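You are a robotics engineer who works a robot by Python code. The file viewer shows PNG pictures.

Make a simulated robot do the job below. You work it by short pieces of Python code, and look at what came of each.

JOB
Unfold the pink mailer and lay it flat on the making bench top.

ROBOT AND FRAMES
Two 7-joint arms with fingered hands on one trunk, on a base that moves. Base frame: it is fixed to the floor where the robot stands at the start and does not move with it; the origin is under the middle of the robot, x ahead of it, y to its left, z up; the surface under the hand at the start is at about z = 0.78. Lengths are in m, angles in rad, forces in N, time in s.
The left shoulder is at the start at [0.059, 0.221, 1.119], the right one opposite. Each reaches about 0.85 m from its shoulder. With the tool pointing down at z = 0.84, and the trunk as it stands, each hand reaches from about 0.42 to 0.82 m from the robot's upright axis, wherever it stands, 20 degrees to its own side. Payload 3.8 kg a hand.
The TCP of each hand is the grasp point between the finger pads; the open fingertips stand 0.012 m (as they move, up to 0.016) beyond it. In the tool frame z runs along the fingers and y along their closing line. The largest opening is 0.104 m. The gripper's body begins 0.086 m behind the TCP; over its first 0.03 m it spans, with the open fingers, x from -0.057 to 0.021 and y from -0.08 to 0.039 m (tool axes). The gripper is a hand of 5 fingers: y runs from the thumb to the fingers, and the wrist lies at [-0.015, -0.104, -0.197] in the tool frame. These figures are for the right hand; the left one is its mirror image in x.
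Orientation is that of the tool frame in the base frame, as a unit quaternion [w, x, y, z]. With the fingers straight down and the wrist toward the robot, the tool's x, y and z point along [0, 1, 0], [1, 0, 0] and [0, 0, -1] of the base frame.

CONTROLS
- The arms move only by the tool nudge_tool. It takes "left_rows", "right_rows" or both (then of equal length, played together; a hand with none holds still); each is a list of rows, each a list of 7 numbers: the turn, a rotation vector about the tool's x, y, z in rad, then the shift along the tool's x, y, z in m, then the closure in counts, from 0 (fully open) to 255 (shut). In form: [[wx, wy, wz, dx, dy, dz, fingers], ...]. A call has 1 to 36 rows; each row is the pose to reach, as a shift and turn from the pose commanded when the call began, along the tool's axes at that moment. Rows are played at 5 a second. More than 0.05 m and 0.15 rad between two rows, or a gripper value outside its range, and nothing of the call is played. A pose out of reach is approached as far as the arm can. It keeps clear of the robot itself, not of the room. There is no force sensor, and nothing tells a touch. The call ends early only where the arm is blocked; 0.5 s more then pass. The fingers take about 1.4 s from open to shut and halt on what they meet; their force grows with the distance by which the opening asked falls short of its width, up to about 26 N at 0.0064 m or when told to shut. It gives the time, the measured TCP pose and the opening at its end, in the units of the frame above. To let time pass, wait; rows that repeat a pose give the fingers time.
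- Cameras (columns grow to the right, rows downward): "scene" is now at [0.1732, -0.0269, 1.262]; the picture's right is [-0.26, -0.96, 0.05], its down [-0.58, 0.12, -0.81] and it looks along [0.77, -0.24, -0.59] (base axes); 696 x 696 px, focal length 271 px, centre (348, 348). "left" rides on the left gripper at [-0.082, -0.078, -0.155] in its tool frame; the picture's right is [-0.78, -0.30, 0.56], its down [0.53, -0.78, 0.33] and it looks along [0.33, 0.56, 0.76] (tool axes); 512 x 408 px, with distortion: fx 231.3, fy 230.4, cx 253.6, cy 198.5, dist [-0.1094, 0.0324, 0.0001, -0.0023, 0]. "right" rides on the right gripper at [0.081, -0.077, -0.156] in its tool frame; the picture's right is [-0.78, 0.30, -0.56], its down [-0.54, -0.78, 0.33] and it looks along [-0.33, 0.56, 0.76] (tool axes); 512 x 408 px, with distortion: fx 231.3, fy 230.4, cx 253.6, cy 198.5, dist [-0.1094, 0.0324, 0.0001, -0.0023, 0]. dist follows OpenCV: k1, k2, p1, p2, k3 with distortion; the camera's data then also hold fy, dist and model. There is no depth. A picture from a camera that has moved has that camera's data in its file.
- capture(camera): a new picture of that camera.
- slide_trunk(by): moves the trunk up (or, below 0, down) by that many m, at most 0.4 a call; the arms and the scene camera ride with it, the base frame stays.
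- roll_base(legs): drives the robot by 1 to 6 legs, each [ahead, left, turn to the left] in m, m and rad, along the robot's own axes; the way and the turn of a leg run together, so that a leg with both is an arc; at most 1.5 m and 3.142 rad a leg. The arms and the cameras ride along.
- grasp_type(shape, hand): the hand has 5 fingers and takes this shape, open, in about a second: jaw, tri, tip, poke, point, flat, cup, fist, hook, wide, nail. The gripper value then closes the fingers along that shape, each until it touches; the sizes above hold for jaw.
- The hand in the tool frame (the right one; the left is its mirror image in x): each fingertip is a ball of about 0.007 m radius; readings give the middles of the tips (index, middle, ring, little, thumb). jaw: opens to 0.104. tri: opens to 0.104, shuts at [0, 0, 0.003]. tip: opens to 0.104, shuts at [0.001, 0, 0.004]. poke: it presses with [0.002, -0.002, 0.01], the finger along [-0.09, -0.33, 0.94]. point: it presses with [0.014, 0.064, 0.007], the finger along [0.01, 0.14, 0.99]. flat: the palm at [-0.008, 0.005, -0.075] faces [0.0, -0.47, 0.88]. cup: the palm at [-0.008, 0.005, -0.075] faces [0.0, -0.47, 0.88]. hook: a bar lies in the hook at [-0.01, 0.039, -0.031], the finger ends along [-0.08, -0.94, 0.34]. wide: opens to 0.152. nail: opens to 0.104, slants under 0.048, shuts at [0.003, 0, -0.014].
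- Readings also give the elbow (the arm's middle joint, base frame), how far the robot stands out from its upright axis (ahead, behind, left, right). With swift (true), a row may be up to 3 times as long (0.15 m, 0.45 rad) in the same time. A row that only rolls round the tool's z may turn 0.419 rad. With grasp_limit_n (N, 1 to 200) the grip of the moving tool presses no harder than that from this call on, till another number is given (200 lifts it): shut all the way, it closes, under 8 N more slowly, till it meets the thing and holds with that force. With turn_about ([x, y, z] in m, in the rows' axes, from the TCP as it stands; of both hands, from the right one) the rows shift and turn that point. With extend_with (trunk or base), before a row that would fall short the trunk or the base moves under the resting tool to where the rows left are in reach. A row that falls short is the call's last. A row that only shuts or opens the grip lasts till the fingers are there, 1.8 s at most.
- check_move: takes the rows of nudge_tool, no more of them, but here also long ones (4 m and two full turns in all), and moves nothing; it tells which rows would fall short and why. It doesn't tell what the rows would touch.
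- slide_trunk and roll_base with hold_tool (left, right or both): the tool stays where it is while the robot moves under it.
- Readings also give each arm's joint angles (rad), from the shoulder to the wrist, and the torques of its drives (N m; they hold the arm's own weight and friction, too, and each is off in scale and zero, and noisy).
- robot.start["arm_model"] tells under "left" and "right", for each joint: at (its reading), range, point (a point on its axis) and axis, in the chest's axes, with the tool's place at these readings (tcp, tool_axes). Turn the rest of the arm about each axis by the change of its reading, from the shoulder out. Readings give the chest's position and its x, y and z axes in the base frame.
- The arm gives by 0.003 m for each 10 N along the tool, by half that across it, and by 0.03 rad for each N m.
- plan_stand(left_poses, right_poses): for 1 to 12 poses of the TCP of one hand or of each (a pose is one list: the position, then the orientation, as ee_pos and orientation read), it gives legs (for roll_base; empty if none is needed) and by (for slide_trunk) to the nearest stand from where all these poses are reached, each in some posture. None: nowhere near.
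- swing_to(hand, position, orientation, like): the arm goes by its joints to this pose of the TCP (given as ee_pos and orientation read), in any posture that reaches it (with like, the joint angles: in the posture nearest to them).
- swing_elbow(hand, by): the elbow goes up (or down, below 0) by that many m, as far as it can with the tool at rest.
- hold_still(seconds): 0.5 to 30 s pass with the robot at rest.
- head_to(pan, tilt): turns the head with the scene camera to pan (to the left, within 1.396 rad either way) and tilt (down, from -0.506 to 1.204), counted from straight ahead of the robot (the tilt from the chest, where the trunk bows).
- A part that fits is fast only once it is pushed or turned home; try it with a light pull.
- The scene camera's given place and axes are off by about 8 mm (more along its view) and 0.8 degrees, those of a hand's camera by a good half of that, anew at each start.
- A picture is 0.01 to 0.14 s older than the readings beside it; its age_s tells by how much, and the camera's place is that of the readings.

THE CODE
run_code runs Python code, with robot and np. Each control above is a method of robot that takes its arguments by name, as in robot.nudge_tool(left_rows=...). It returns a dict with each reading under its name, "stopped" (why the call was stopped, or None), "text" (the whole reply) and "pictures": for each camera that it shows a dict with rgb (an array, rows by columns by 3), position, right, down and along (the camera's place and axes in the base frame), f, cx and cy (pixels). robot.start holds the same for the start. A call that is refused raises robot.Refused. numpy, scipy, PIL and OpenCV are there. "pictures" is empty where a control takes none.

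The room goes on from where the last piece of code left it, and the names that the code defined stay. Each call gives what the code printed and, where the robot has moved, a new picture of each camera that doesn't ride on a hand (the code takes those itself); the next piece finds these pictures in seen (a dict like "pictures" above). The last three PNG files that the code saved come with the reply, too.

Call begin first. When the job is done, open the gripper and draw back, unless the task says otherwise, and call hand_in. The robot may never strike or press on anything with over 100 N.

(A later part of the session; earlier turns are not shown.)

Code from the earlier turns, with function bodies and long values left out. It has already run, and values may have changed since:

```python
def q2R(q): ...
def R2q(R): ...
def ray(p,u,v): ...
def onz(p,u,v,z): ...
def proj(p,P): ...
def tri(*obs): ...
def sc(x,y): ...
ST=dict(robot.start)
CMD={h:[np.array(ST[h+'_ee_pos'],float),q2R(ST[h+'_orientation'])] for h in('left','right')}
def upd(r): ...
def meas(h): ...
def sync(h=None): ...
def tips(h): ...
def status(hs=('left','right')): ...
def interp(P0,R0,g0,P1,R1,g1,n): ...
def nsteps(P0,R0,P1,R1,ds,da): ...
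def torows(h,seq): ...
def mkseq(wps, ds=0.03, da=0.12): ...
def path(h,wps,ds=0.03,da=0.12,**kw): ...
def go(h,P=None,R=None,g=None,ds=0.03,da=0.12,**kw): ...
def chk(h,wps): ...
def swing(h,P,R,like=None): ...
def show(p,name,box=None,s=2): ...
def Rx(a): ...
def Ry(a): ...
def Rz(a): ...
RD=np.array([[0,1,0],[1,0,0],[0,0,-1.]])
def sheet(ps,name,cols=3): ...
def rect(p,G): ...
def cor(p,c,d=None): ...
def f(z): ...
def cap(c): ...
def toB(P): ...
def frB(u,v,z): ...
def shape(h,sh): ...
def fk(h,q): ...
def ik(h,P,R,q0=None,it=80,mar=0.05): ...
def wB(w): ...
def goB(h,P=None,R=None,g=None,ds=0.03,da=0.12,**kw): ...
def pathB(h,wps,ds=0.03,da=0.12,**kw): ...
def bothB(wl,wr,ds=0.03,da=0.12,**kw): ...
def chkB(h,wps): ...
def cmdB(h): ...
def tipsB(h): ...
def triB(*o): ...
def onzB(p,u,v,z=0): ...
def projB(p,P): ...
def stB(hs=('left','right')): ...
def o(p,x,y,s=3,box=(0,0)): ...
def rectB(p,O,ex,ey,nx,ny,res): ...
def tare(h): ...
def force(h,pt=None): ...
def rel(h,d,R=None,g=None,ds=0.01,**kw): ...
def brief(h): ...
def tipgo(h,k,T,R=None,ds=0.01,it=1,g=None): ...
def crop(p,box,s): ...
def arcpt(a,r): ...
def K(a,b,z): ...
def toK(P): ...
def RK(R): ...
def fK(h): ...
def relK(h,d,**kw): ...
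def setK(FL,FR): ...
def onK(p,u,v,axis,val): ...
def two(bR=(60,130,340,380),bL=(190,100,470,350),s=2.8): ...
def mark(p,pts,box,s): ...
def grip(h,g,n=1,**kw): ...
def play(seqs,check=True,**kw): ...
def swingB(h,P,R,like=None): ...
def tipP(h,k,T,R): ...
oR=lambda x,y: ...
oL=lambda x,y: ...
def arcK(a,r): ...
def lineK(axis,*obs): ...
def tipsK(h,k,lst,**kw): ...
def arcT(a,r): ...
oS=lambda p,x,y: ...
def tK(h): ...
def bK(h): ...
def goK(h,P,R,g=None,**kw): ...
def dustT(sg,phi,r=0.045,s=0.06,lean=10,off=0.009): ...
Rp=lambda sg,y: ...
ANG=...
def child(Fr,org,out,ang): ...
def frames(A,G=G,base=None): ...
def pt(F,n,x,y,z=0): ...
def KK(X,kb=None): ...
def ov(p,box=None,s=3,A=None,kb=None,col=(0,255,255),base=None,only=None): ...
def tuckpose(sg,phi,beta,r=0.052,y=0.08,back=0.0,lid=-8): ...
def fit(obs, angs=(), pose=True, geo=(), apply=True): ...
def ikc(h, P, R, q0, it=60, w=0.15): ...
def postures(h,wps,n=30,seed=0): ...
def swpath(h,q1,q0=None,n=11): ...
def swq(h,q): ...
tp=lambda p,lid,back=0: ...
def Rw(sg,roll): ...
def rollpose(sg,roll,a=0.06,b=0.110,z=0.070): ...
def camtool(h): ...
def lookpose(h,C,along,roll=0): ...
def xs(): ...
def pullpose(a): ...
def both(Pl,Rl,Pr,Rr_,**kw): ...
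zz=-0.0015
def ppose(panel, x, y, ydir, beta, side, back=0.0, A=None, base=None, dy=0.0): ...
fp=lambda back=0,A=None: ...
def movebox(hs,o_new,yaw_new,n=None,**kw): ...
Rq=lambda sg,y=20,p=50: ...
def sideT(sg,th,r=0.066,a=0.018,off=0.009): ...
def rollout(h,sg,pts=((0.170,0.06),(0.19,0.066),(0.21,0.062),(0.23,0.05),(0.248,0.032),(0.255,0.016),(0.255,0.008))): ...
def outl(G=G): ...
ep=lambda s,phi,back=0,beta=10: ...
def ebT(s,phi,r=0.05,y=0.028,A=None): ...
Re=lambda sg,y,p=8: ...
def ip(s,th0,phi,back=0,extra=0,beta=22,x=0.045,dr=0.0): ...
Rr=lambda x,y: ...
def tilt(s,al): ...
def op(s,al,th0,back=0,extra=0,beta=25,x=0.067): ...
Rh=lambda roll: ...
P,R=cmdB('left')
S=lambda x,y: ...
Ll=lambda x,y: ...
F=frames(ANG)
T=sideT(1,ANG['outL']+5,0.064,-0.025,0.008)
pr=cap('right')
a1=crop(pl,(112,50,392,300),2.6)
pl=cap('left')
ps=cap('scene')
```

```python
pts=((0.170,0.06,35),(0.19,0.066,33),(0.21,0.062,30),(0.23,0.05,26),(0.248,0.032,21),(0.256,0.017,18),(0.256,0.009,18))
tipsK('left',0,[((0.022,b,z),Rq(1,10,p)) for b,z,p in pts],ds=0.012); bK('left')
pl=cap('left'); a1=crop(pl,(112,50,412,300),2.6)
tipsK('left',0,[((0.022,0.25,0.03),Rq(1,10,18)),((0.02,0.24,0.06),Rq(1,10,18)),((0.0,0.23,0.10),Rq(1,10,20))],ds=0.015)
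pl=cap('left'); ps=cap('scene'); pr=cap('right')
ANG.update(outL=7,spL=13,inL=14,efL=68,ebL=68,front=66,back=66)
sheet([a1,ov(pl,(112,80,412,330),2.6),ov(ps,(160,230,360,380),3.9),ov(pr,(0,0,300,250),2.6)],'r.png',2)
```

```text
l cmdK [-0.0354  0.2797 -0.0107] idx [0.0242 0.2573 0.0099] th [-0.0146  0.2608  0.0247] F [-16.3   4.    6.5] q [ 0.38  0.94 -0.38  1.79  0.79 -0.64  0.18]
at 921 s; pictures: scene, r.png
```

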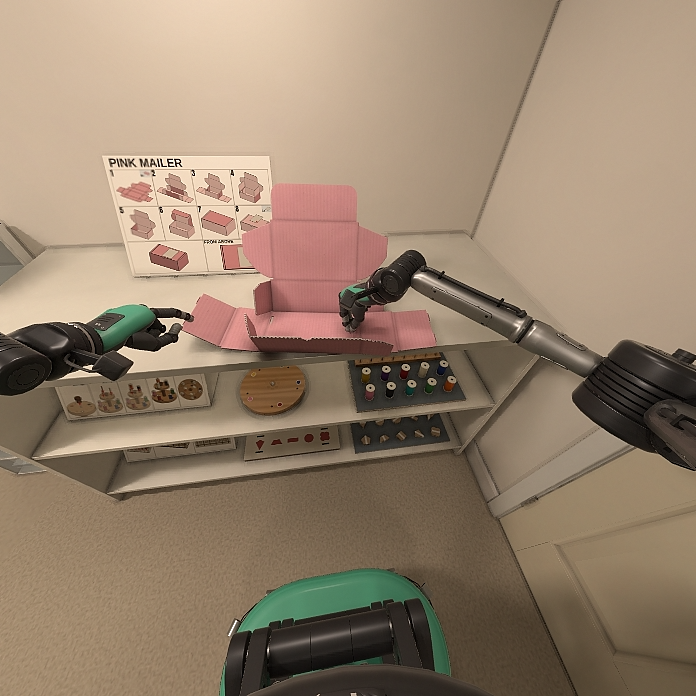

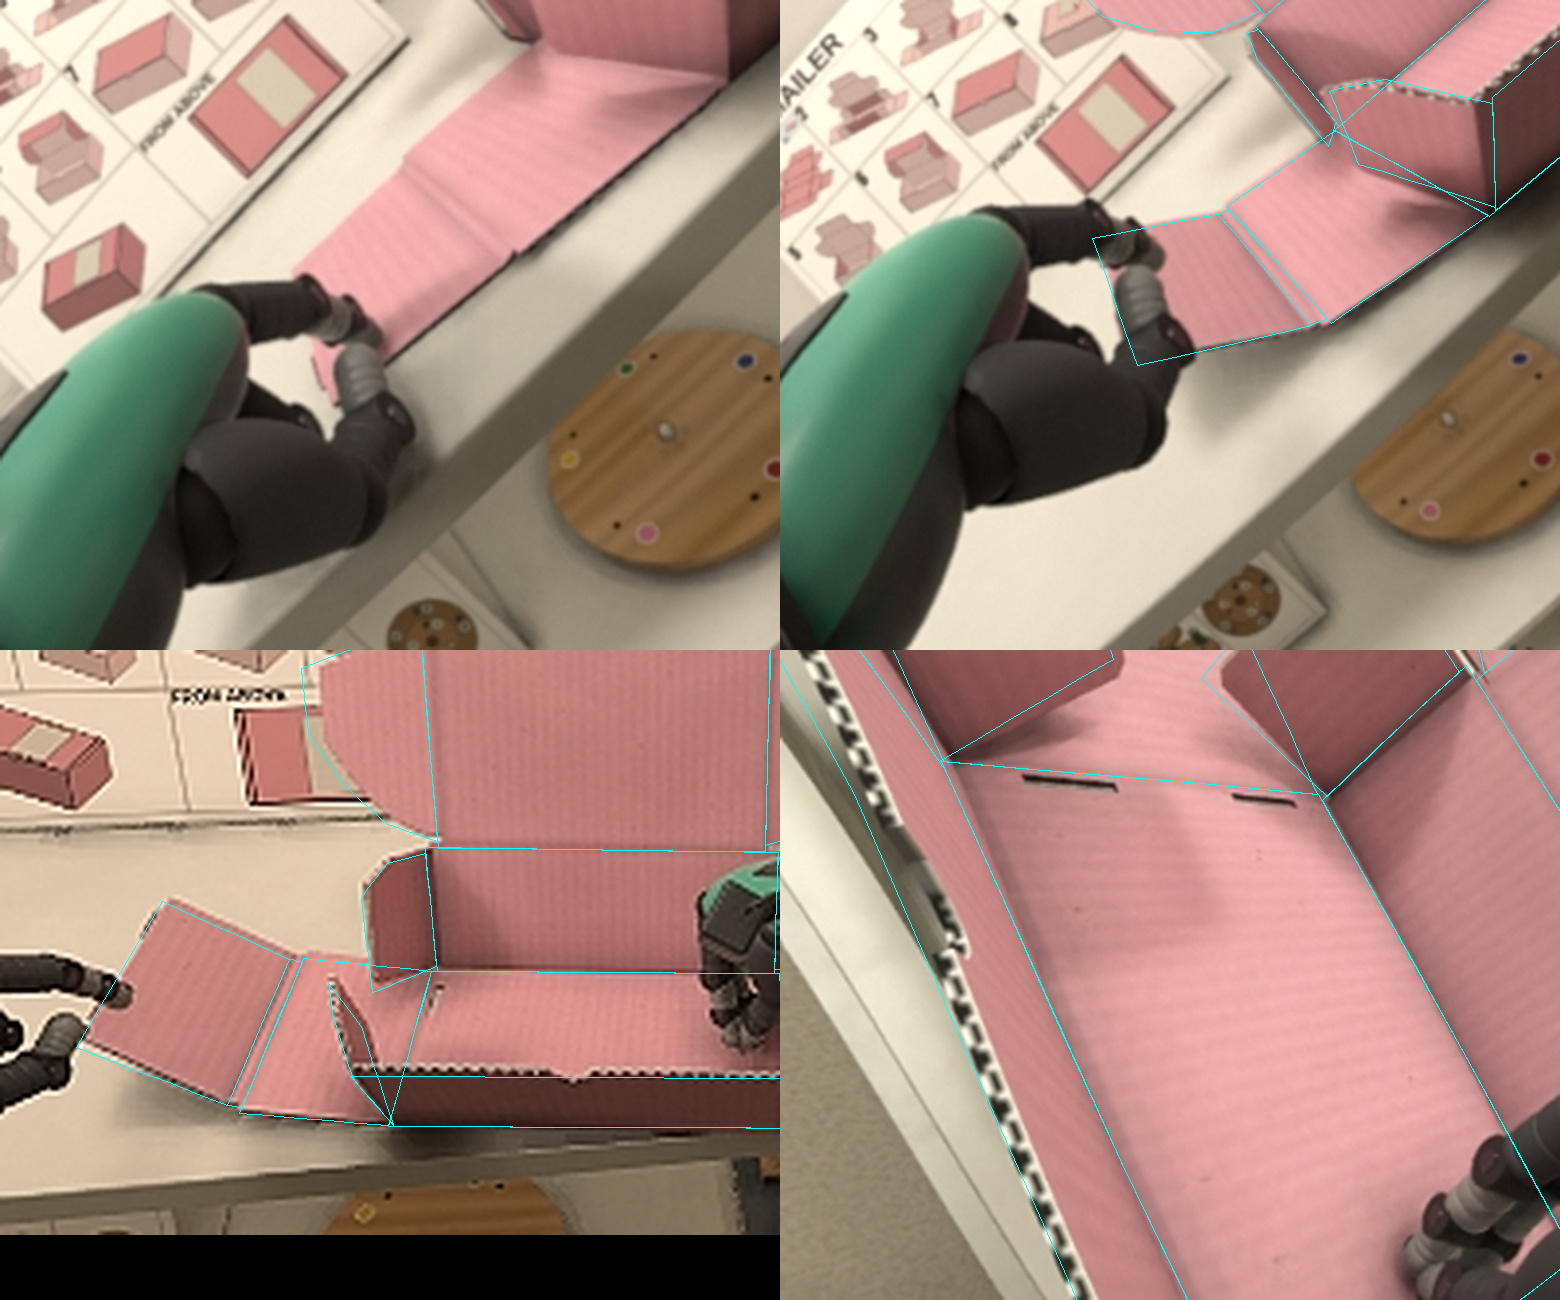

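```python
ANG.update(front=68,back=63)
f2=lambda sg,back=0,A=None: ppose('front',0.062,-sg*0.062,1,64,-sg,back,A,dy=0.002)
P,R=cmdB('right'); pathB('right',[(P+np.array([0,0,0.03]),R),(P+np.array([-0.005,-0.02,0.12]),R)],ds=0.02)
grip('right',180)
goK('left',(-0.02,0.16,0.15),Rz(-20)@Ry(-20)@RD); shape('left','tri'); grip('left',180)
both(*f2(1,0.05),*f2(-1,0.05)); bK('left'); bK('right')
pl=cap('left'); pr=cap('right'); ps=cap('scene')
sheet([ov(pr,(0,80,340,408),2.3),ov(pl,(170,80,512,408),2.3)],'r.png',2)
```

```text
tri 0.0989 [[-0.0085, 0.0583, 0.0031], [0.0086, 0.0562, 0.0043], [0.0248, -0.0086, -0.0567], [0.0363, -0.0083, -0.0646], [-0.0011, -0.055, 0.0026]]
l cmdK [-0.0367  0.0839  0.1014] idx [-0.0135  0.0733  0.1085] th [-0.0544  0.0817  0.0893] F [-6.8  1.6 -0.3] q [ 0.48  0.64 -0.42  2.09  0.58 -0.89  0.67]
r cmdK [-0.0367 -0.0839  0.1014] idx [-0.0188 -0.0731  0.1109] th [-0.0594 -0.0814  0.0913] F [-2.1 -2.6 -1.5] q [ 0.83  0.92 -0.96  2.24  0.16 -1.02  1.49]
at 931 s; pictures: scene, r.png
```

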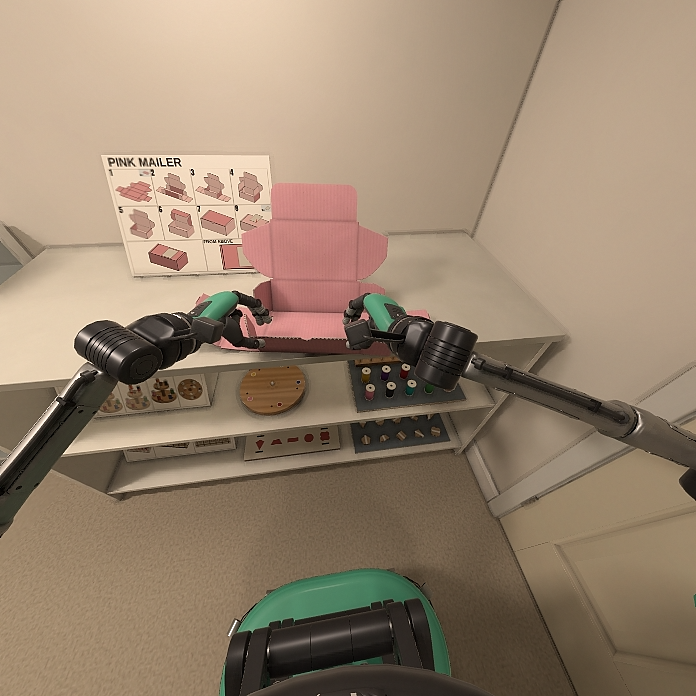

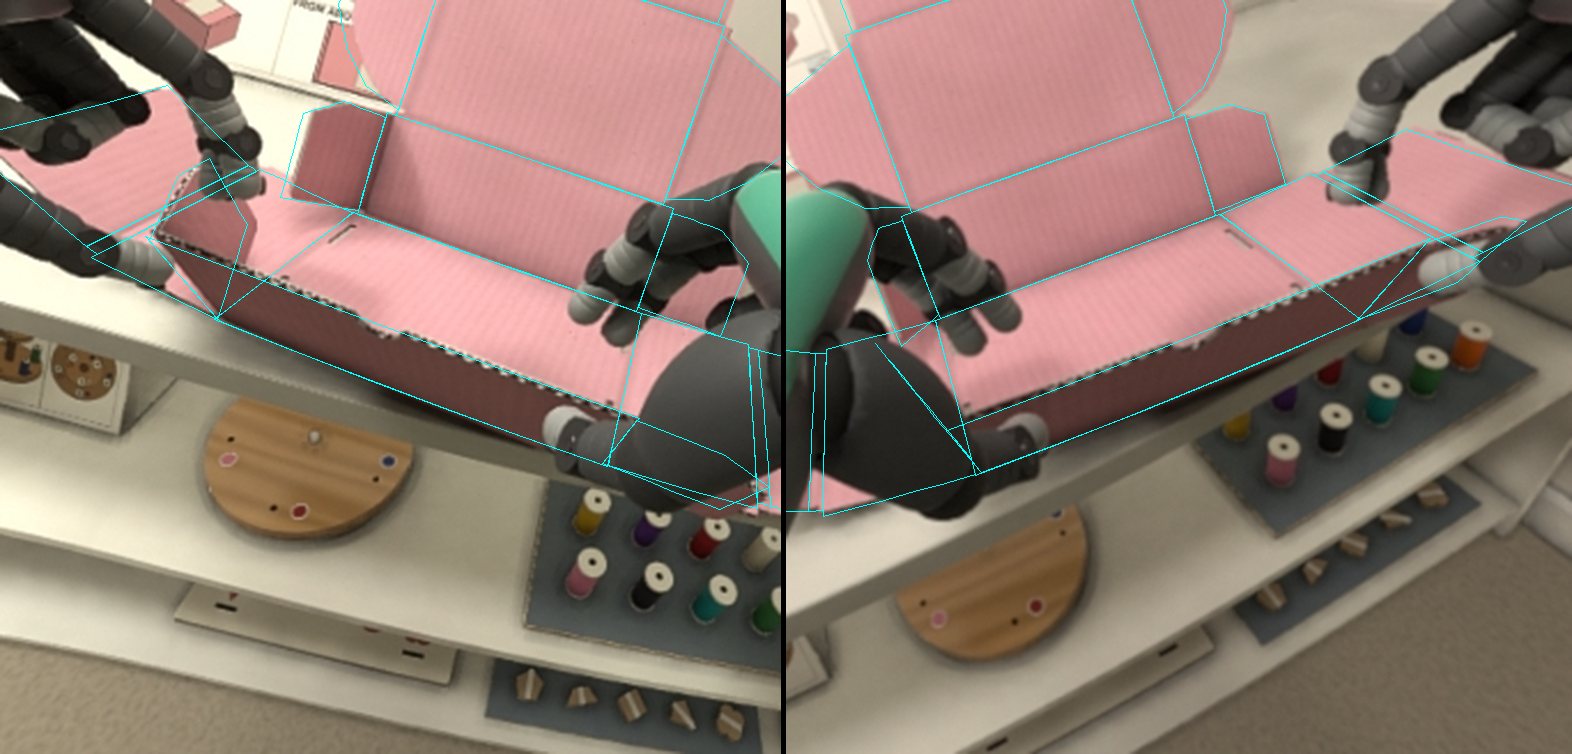

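```python
ANG.update(front=69.5,ebL=72,efL=70)
fl=lambda back=0,A=None: ppose('front',0.062,-0.04,1,72,-1,back,A,dy=0.002)
fr=lambda back=0,A=None: ppose('front',0.062,0.08,1,66,1,back,A,dy=0.002)
def grip2(g,n=1,**kw): return play({h:[(CMD[h][0],CMD[h][1],g)]*n for h in ('left','right')},**kw)
both(*fl(0.05),*fr(0.05)); both(*fl(),*fr(),ds=0.012)
grip2(255,1,grasp_limit_n=10); bK('left'); bK('right')
movebox(['left','right'],(-0.018,0.612),1.0)
grip2(185); both(*fl(0.055),*fr(0.055),ds=0.015)
pl=cap('left'); pr=cap('right'); ps=cap('scene')
sheet([ov(pr,(0,80,340,408),2.3),ov(pl,(170,80,512,408),2.3)],'r.png',2)
```

```text
l cmdK [-0.0183  0.04    0.0603] idx [-0.0118  0.0302  0.0583] th [-0.0237  0.0382  0.0524] F [-6.6  0.6 -0.6] q [ 0.56  0.46 -0.59  1.98  0.27 -0.99  0.73]
r cmdK [-0.0183 -0.08    0.0603] idx [-0.0141 -0.0703  0.0619] th [-0.025  -0.0779  0.0545] F [-1.4 -2.3 -0.6] q [ 0.83  0.85 -1.01  2.1   0.11 -0.97  1.48]
at 941 s; pictures: scene, r.png
```

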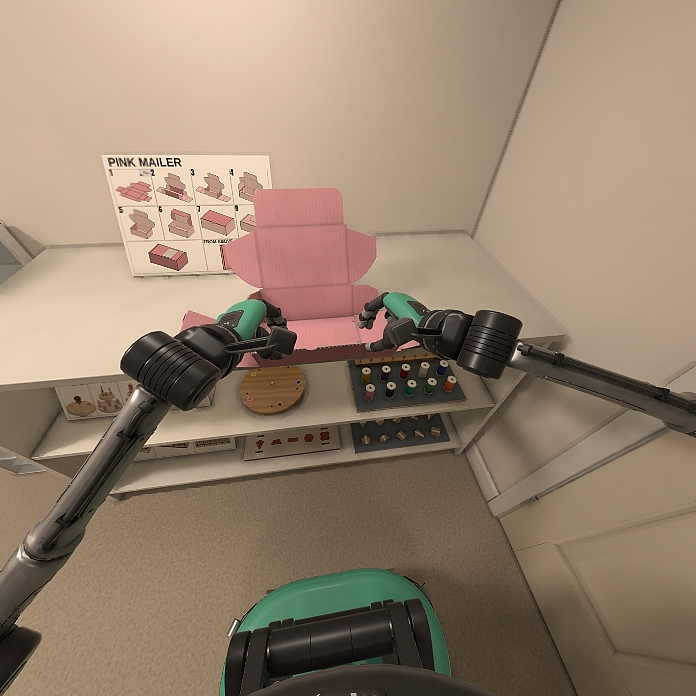

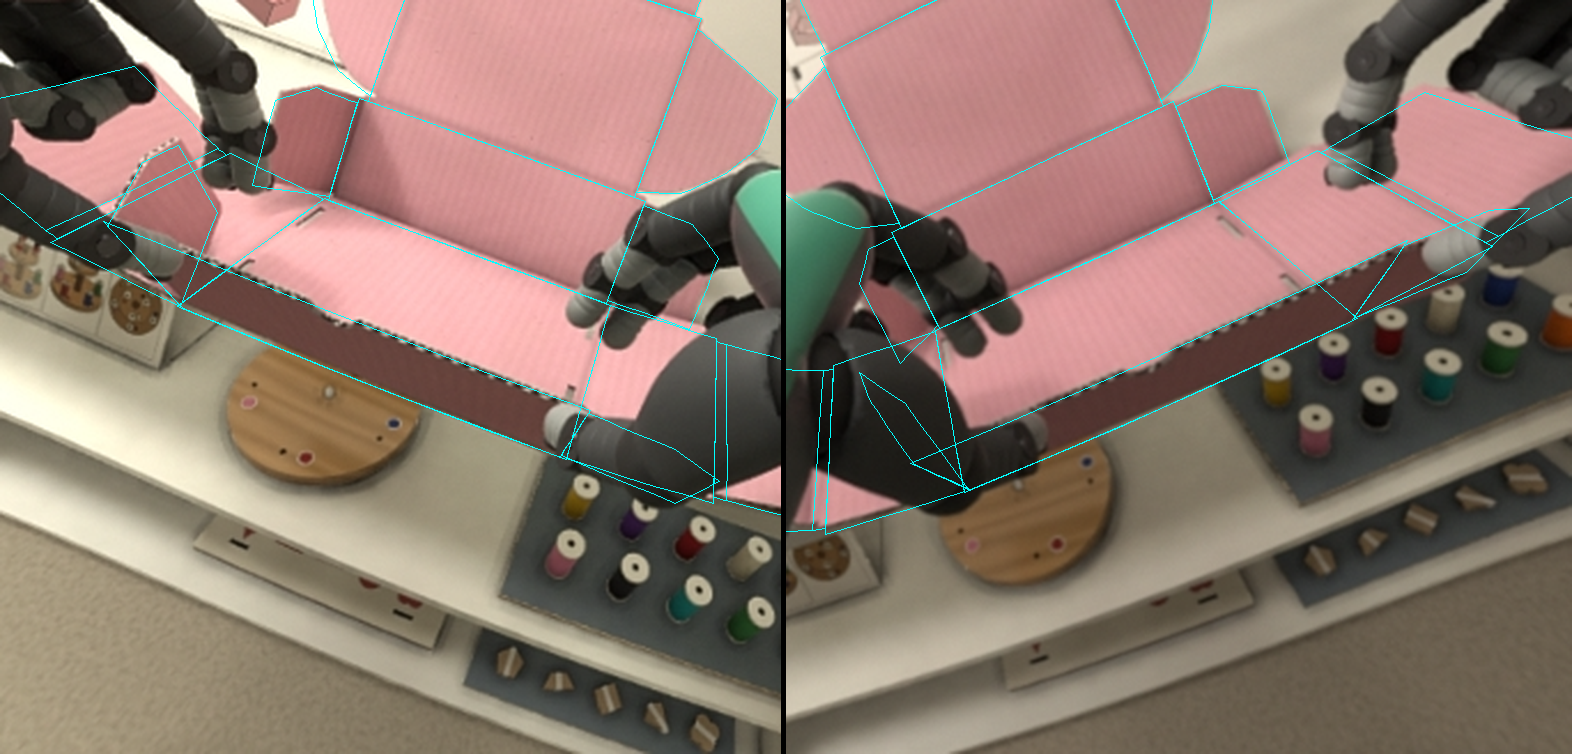

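```python
RRh=Rz(30)@RD
both((-0.05,0.20,0.14),Rz(-22)@Ry(-40)@RD,(0.03,-0.05,0.13),RRh)
grip('right',255,1,grasp_limit_n=12)
goK('right',(0.07,-0.04,0.10),RRh); goK('right',(0.075,-0.04,0.028),RRh,ds=0.02); tare('right'); goK('right',(0.075,-0.04,0.006),RRh,ds=0.006); bK('right')
grip('left',170)
w=[(np.array([-0.08,0.25,0.10]),Rz(-22)@Ry(-60)@RD),ip('L',7,27,0.06),ip('L',7,27),ip('L',18,0),ip('L',28,-30,extra=-8)]
print(chkB('left',[(K(*P),RK(R)) for P,R in w]))
pathB('left',[(K(*P),RK(R)) for P,R in w[:2]]); goK('left',*ip('L',7,27,0.04)); bK('left')
pl=cap('left'); sheet([ov(pl,(170,100,430,340),3.1,only=('outL','spL','inL','efL','front')),crop(pl,(170,100,430,340),3.1)],'r.png',2)
```

```text
r cmdK [ 0.075 -0.04   0.006] idx [ 0.0728 -0.0312  0.0125] th [ 0.0723 -0.0417  0.014 ] F [ -3.2  -0.5 -10. ] q [ 1.29  0.5  -1.23  1.41  0.94 -0.97  0.36]
every row is in reach
l cmdK [-0.0146  0.2505  0.0492] idx [-0.0117  0.2289  0.0624] th [-0.0083  0.264   0.0271] F [-17.8   7.8  -2. ] q [-0.04  0.63 -0.06  1.68 -0.2   0.73  0.26]
at 951 s; pictures: scene, r.png
```

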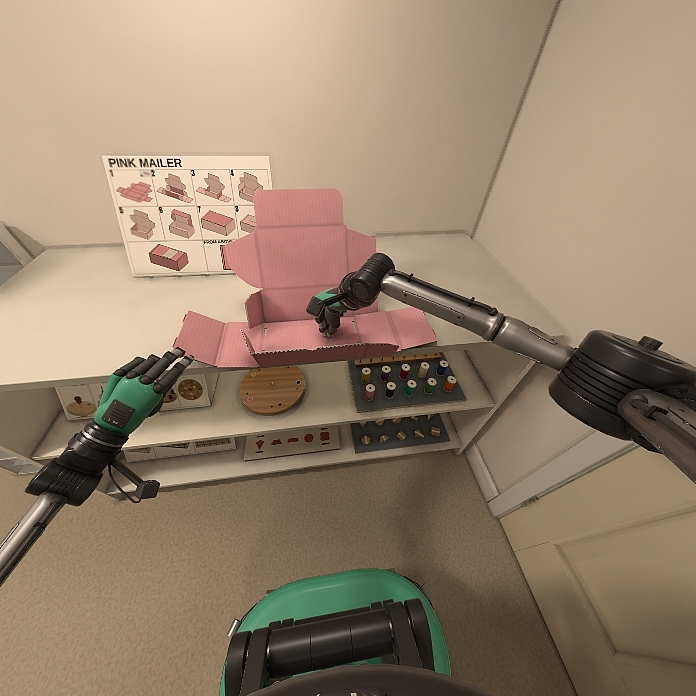

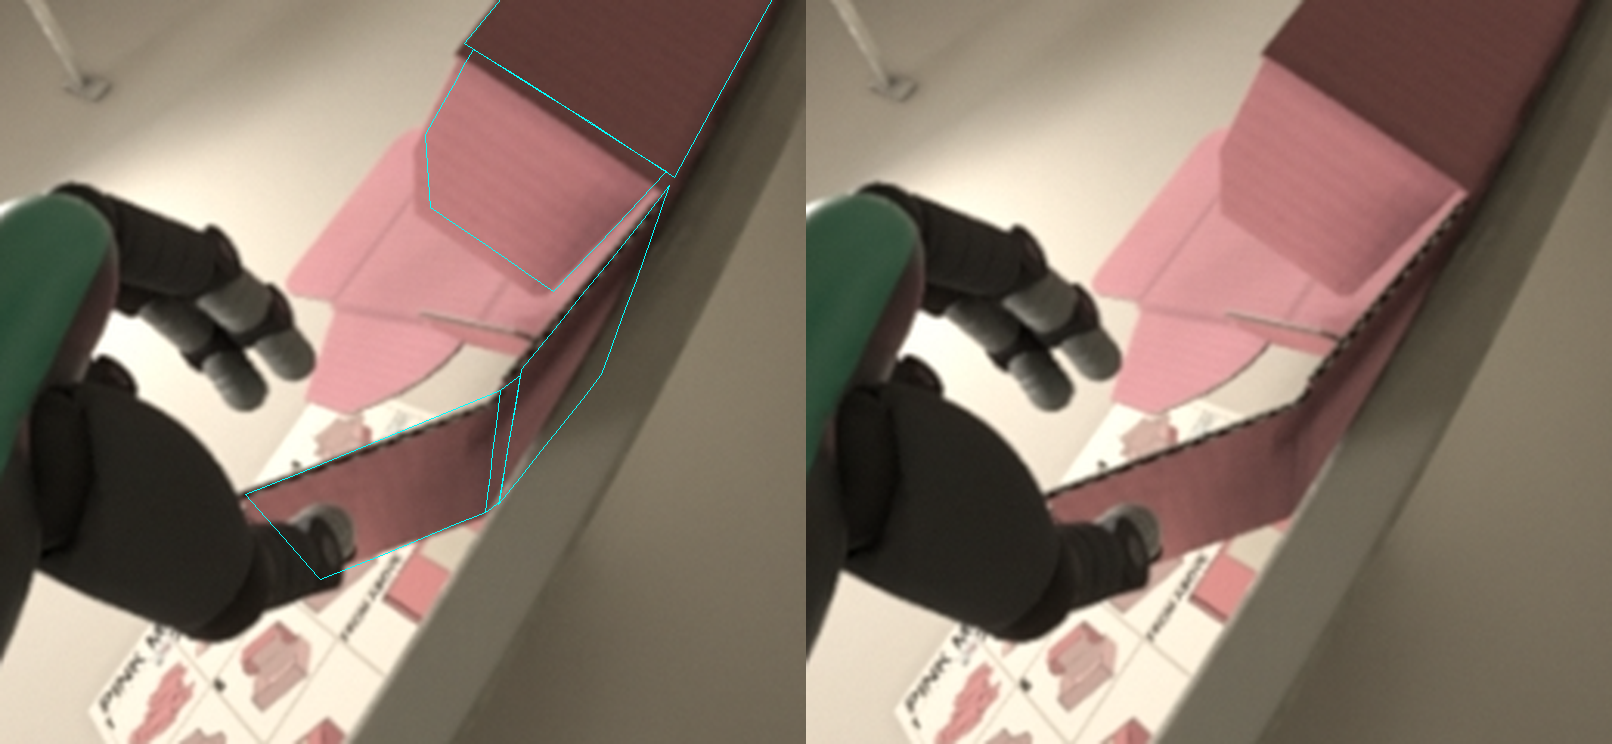

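```python
goK('left',*ip('L',7,27,0.02)); goK('left',*ip('L',7,27))
r=grip('left',255,2,grasp_limit_n=18)
print({k:v for k,v in ST.items() if 'open' in k})
p=cap('left'); s=cap('scene')
show(sheet([ov(p,s=2),ov(s,(150,200,550,560),2)])) if False else None
```

```text
{}
at 956 s; pictures: scene
```

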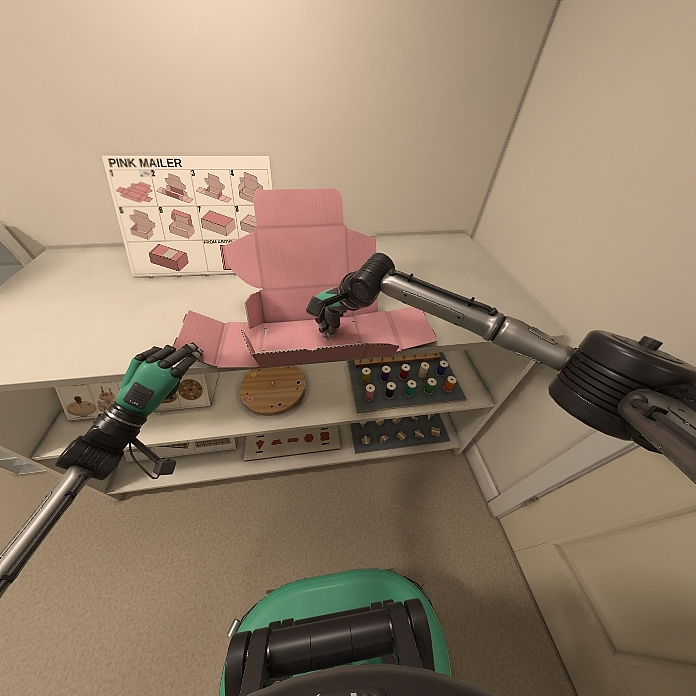

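```python
print(r['text'][:1500])
sheet([ov(p,s=2),ov(s,(130,180,470,420),3)],'a.png',2)
```

```text
clock: 955.5
left_ee_pos: [0.3979, 0.0097, 0.8192]
left_orientation: [0.402, 0.738, 0.242, 0.485]
left_width: 0.0001
left_shape: tri
left_fingertips: [[-0.0079, 0.0057, 0.0032], [0.0058, 0.0063, 0.0043], [0.0247, -0.0055, -0.0642], [0.0362, -0.006, -0.0696], [-0.0001, -0.0074, 0.0037]]
left_joint angles: [0.122, 0.593, -0.152, 1.548, -0.223, 0.733, 0.269]
left_joint torques: [4.93, 5.05, 6.09, 4.23, 0.22, 0.87, 0.08]
left_elbow: [-0.0864, 0.1918, 0.8587]
right_ee_pos: [0.433, -0.2695, 0.7953]
right_orientation: [0.002, 0.522, 0.853, 0.004]
right_width: 0.0
right_shape: tri
right_fingertips: [[0.0079, 0.0008, 0.0033], [-0.0103, 0.001, 0.0023], [-0.0255, -0.0038, -0.0661], [-0.037, -0.0061, -0.0696], [-0.0005, -0.0036, 0.0013]]
right_joint angles: [1.286, 0.501, -1.234, 1.415, 0.941, -0.974, 0.356]
right_joint torques: [6.5, -0.18, 1.21, 1.38, 0.32, -0.78, -0.22]
right_elbow: [0.0951, -0.5423, 0.9925]
left joints allow a turn about the tool's z of: [2.967, -1.396]
trunk travel left (down, up): [-0.189, 0.267]
robot x, y, heading: [-0.1887, -0.1829, -0.071]
stands out: [0.682, 0.334, 0.449, 0.413]
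chest position: [-0.1678, -0.1825, 1.1152]
chest axes: [[0.9802, -0.0696, -0.1855], [0.0708, 0.9975, -0.0001], [0.185, -0.013, 0.9826]]
head pan, tilt: [-0.15, 0.648]
at 956 s; pictures: none, as the robot has not moved
```

```python
import os
print(os.getcwd())
sheet([ov(p,s=2),ov(s,(130,180,470,420),3)],'b1.png',2)
```

```text
/workdir/runs/start0
at 956 s; pictures: none, as the robot has not moved
```

View /workdir/runs/start0/b1.png

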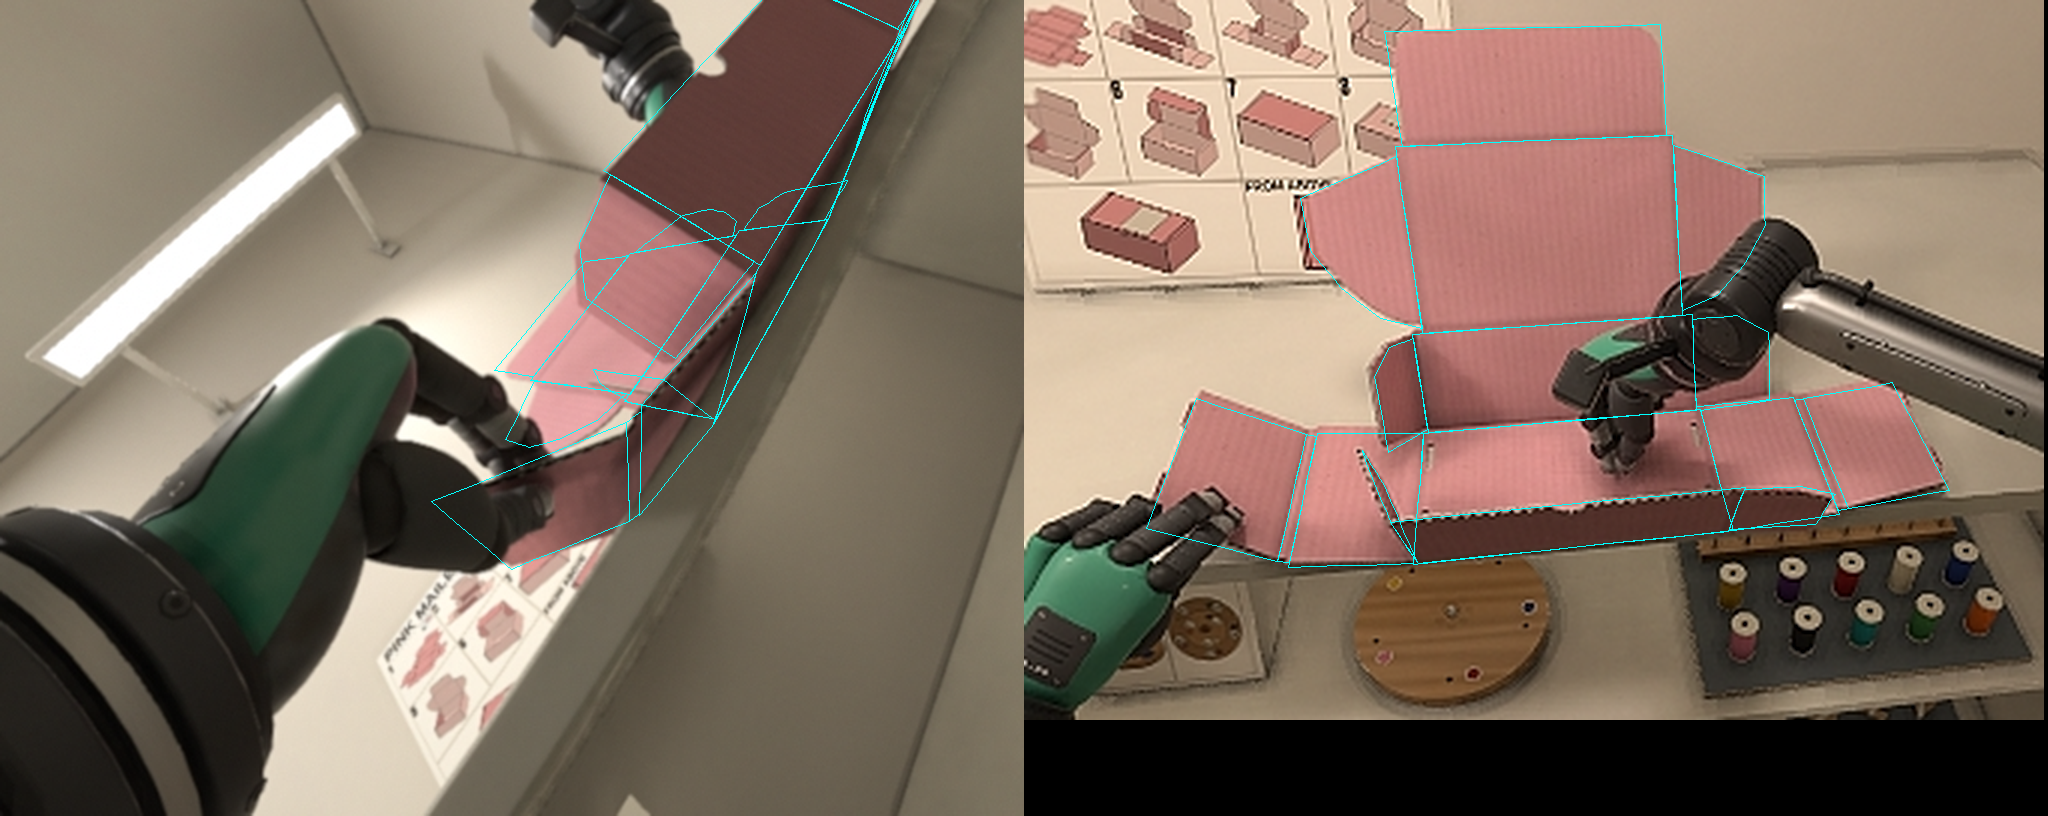

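```python
def pK(h,lst,**kw): return pathB(h,[(K(*P),RK(R)) for P,R in lst],**kw)
pK('left',[ip('L',th,ph,extra=ex) for th,ph,ex in [(10,17,0),(15,6,-2),(20,-6,-4),(24,-16,-6),(28,-29,-8)]],ds=0.012,da=0.06)
p=cap('left'); s=cap('scene')
A=dict(ANG,outL=28,spL=-14.5,inL=-14.5)
sheet([ov(p,s=2,A=A),ov(s,(130,180,470,420),3,A=A)],'b2.png',2)
```

```text
at 959 s; pictures: scene
```

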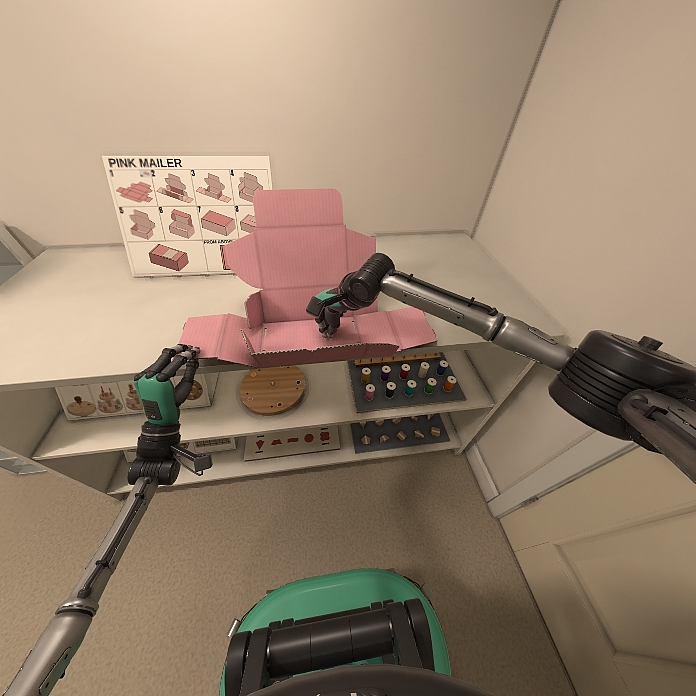

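View /workdir/runs/start0/b2.png

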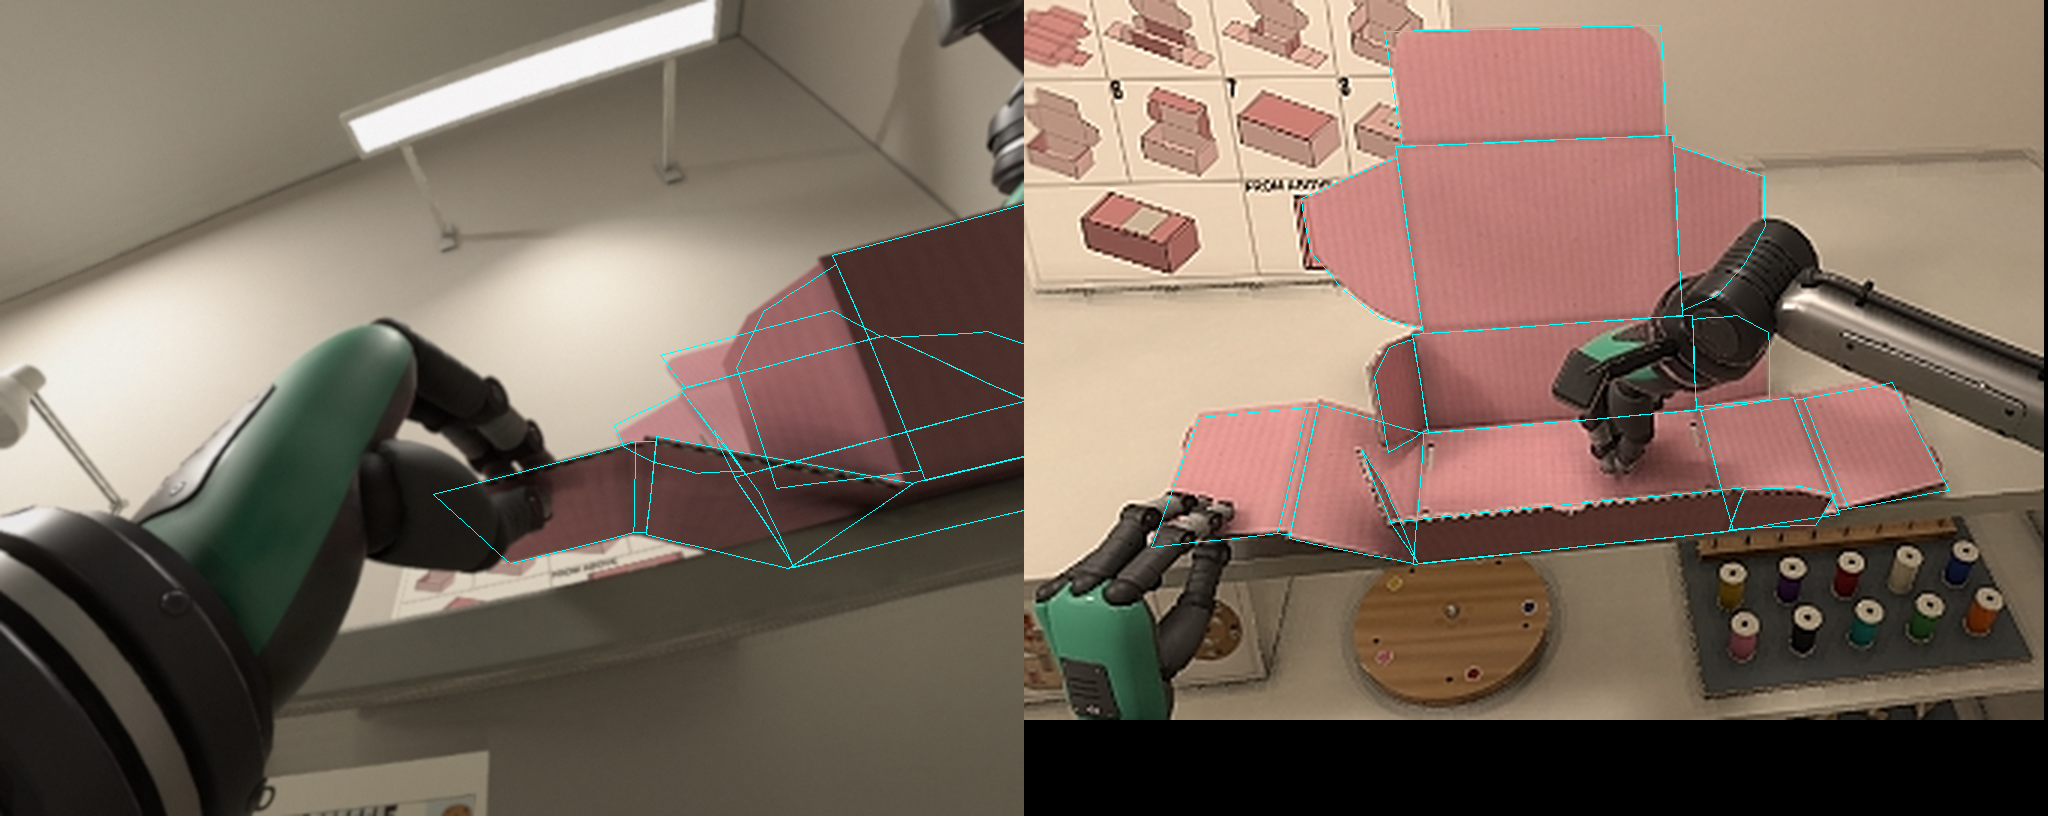

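```python
pK('left',[ip('L',th,ph,extra=ex) for th,ph,ex in [(22,-14,-3),(14,0,0)]],ds=0.012,da=0.06)
grip('left',190,2)
goK('left',*ip('L',14,0,0.045))
p=cap('left'); s=cap('scene')
ANG.update(outL=12,spL=1,inL=1)
sheet([ov(p,s=2),ov(s,(130,180,470,420),3)],'b3.png',2)
```

```text
at 964 s; pictures: scene
```

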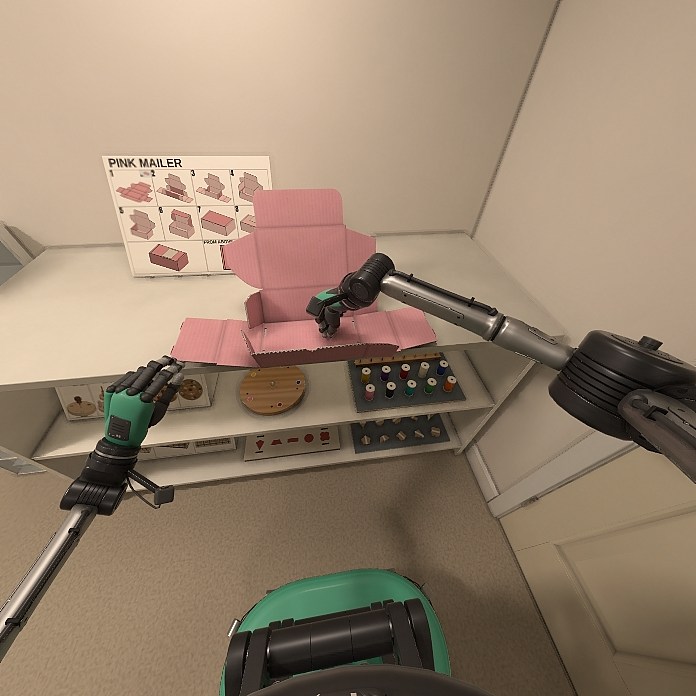

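View /workdir/runs/start0/b3.png

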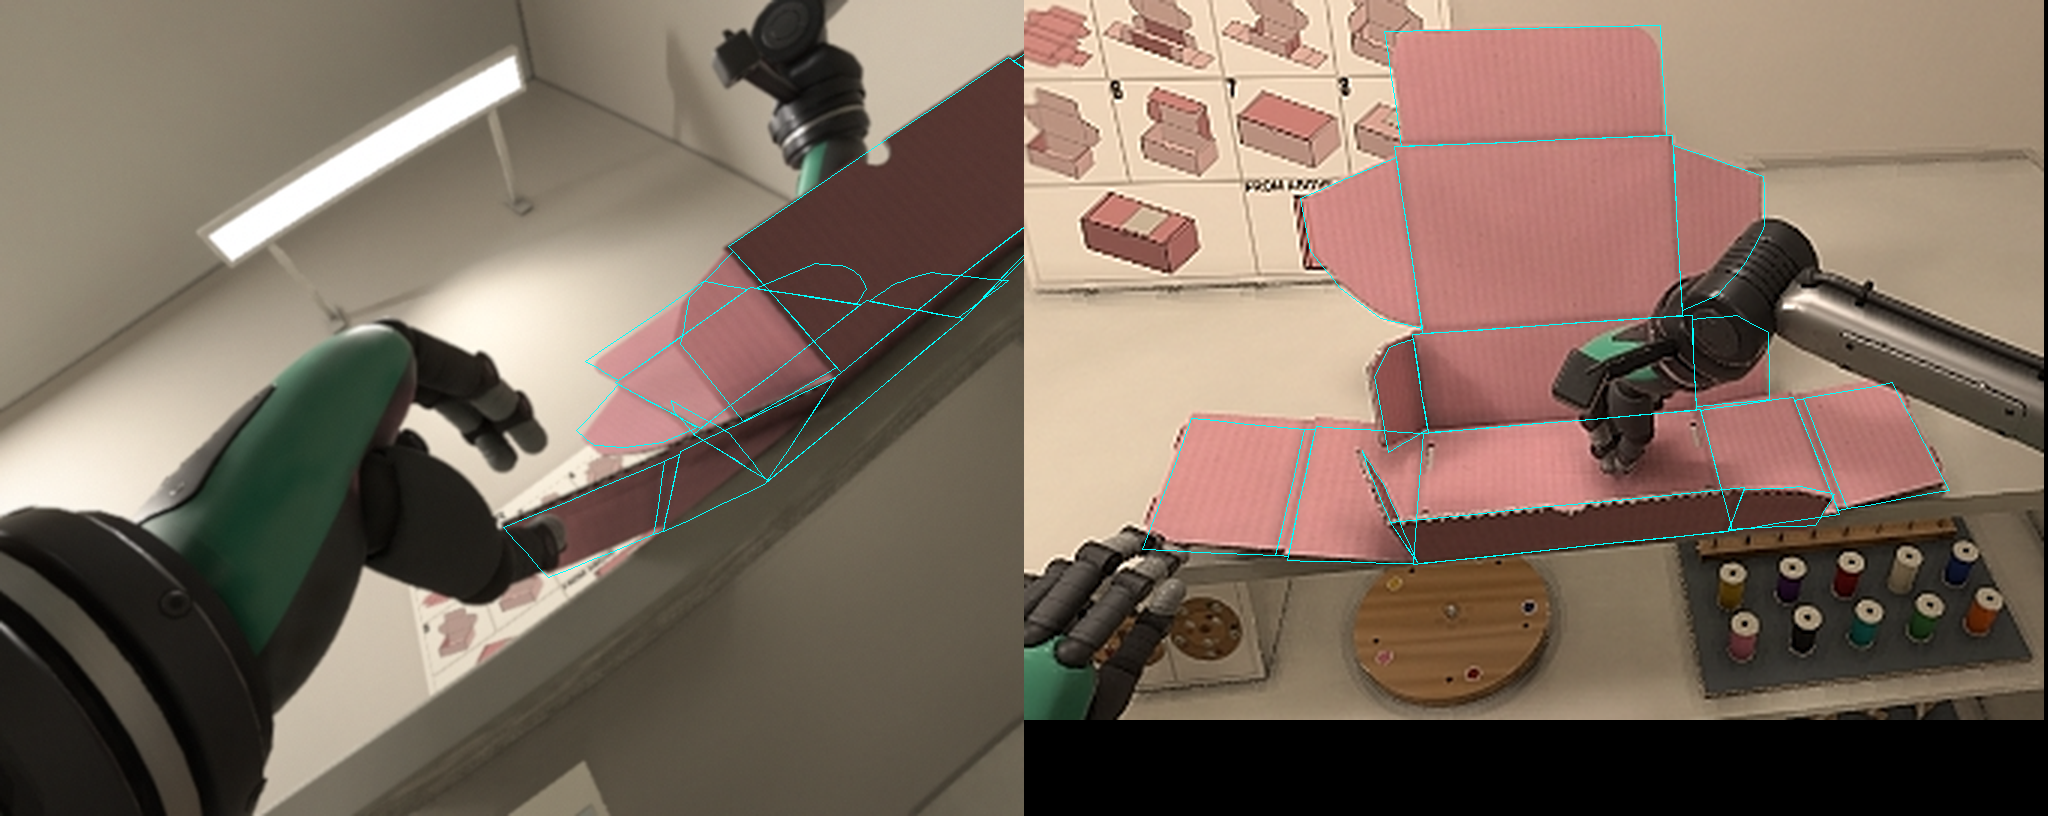

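```python
ANG.update(outL=15,spL=-1,inL=-2)
goK('left',*op('L',0,15,0.045),g=195)
goK('left',*op('L',0,15,0.02))
p=cap('left'); s=cap('scene')
sheet([ov(p,s=2),ov(s,(130,180,470,420),3)],'b4.png',2)
```

```text
at 966 s; pictures: scene
```

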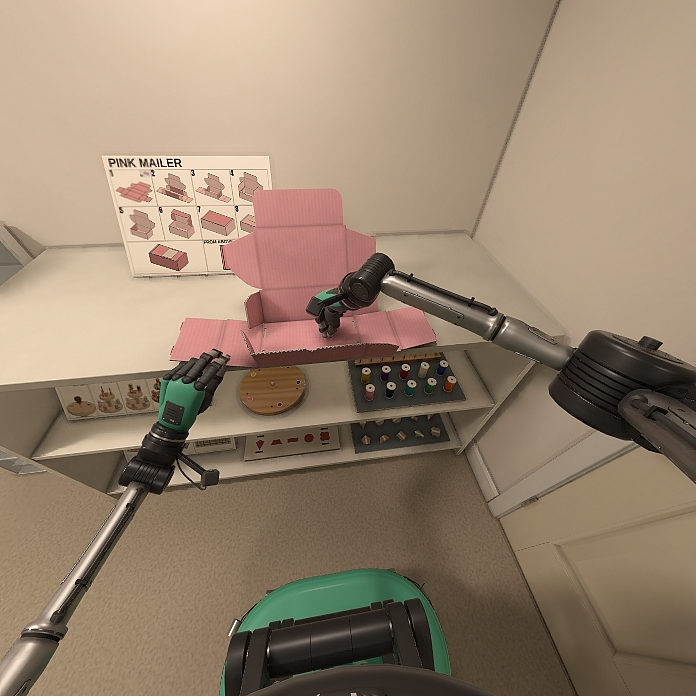

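View /workdir/runs/start0/b4.png

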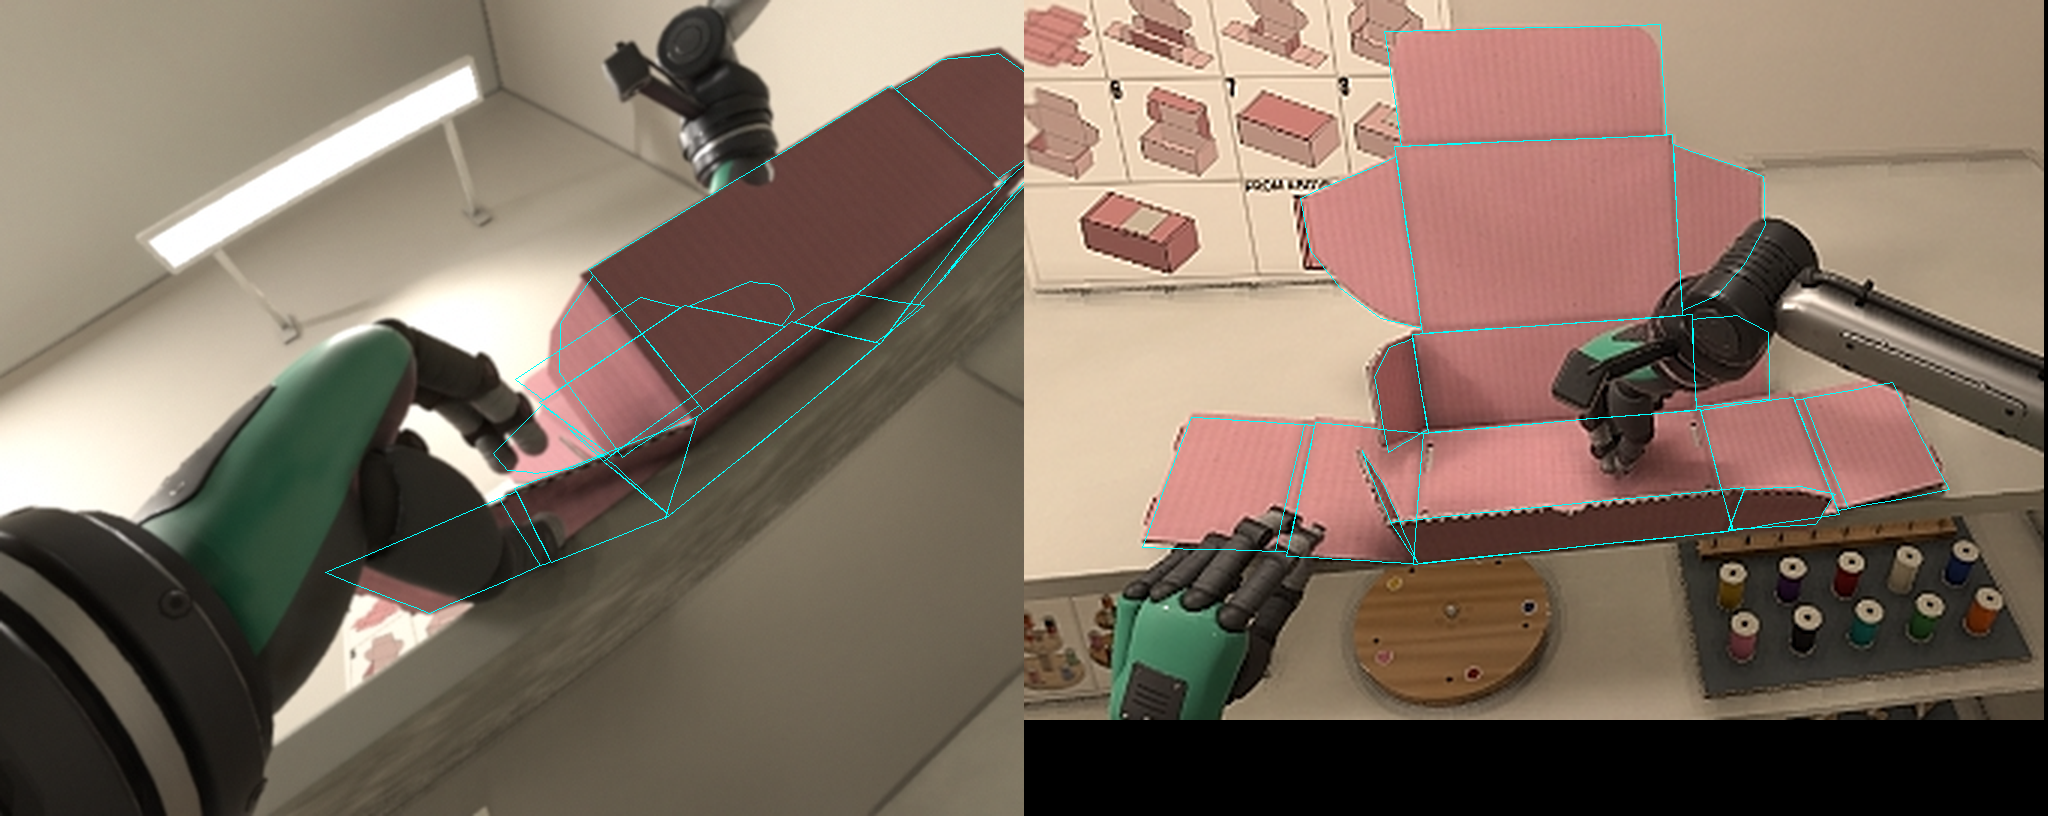

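```python
def tipsB(h):
    P,R=cmdB(h); return np.round(np.array([P+R@np.array(t) for t in ST[h+'_fingertips']]),4)
grip('left',212,2)
goK('left',*op('L',0,17,0.012))
print(tipsB('left'))
goK('left',*op('L',0,17,0.002))
print(tipsB('left'))
r=grip('left',255,2,grasp_limit_n=20)
print(tipsB('left'))
RRh=Rz(30)@RD
goK('right',(0.075,-0.04,0.075),RRh)
p=cap('left'); s=cap('scene')
sheet([ov(p,s=2),ov(s,(130,180,470,420),3)],'b5.png',2)
```

```text
[[-0.0109  0.7804  0.0371]
 [-0.0045  0.7971  0.0424]
 [-0.0514  0.8397  0.0307]
 [-0.0538  0.8525  0.0343]
 [-0.009   0.799   0.0072]]
[[-0.0018  0.7766  0.0358]
 [ 0.0046  0.7933  0.0411]
 [-0.0423  0.8358  0.0295]
 [-0.0446  0.8487  0.033 ]
 [-0.0005  0.7939  0.0103]]
[[-0.0021  0.7789  0.025 ]
 [ 0.0038  0.7948  0.0297]
 [-0.0458  0.8385  0.0305]
 [-0.0471  0.8506  0.0328]
 [ 0.0007  0.7921  0.016 ]]
at 971 s; pictures: scene
```

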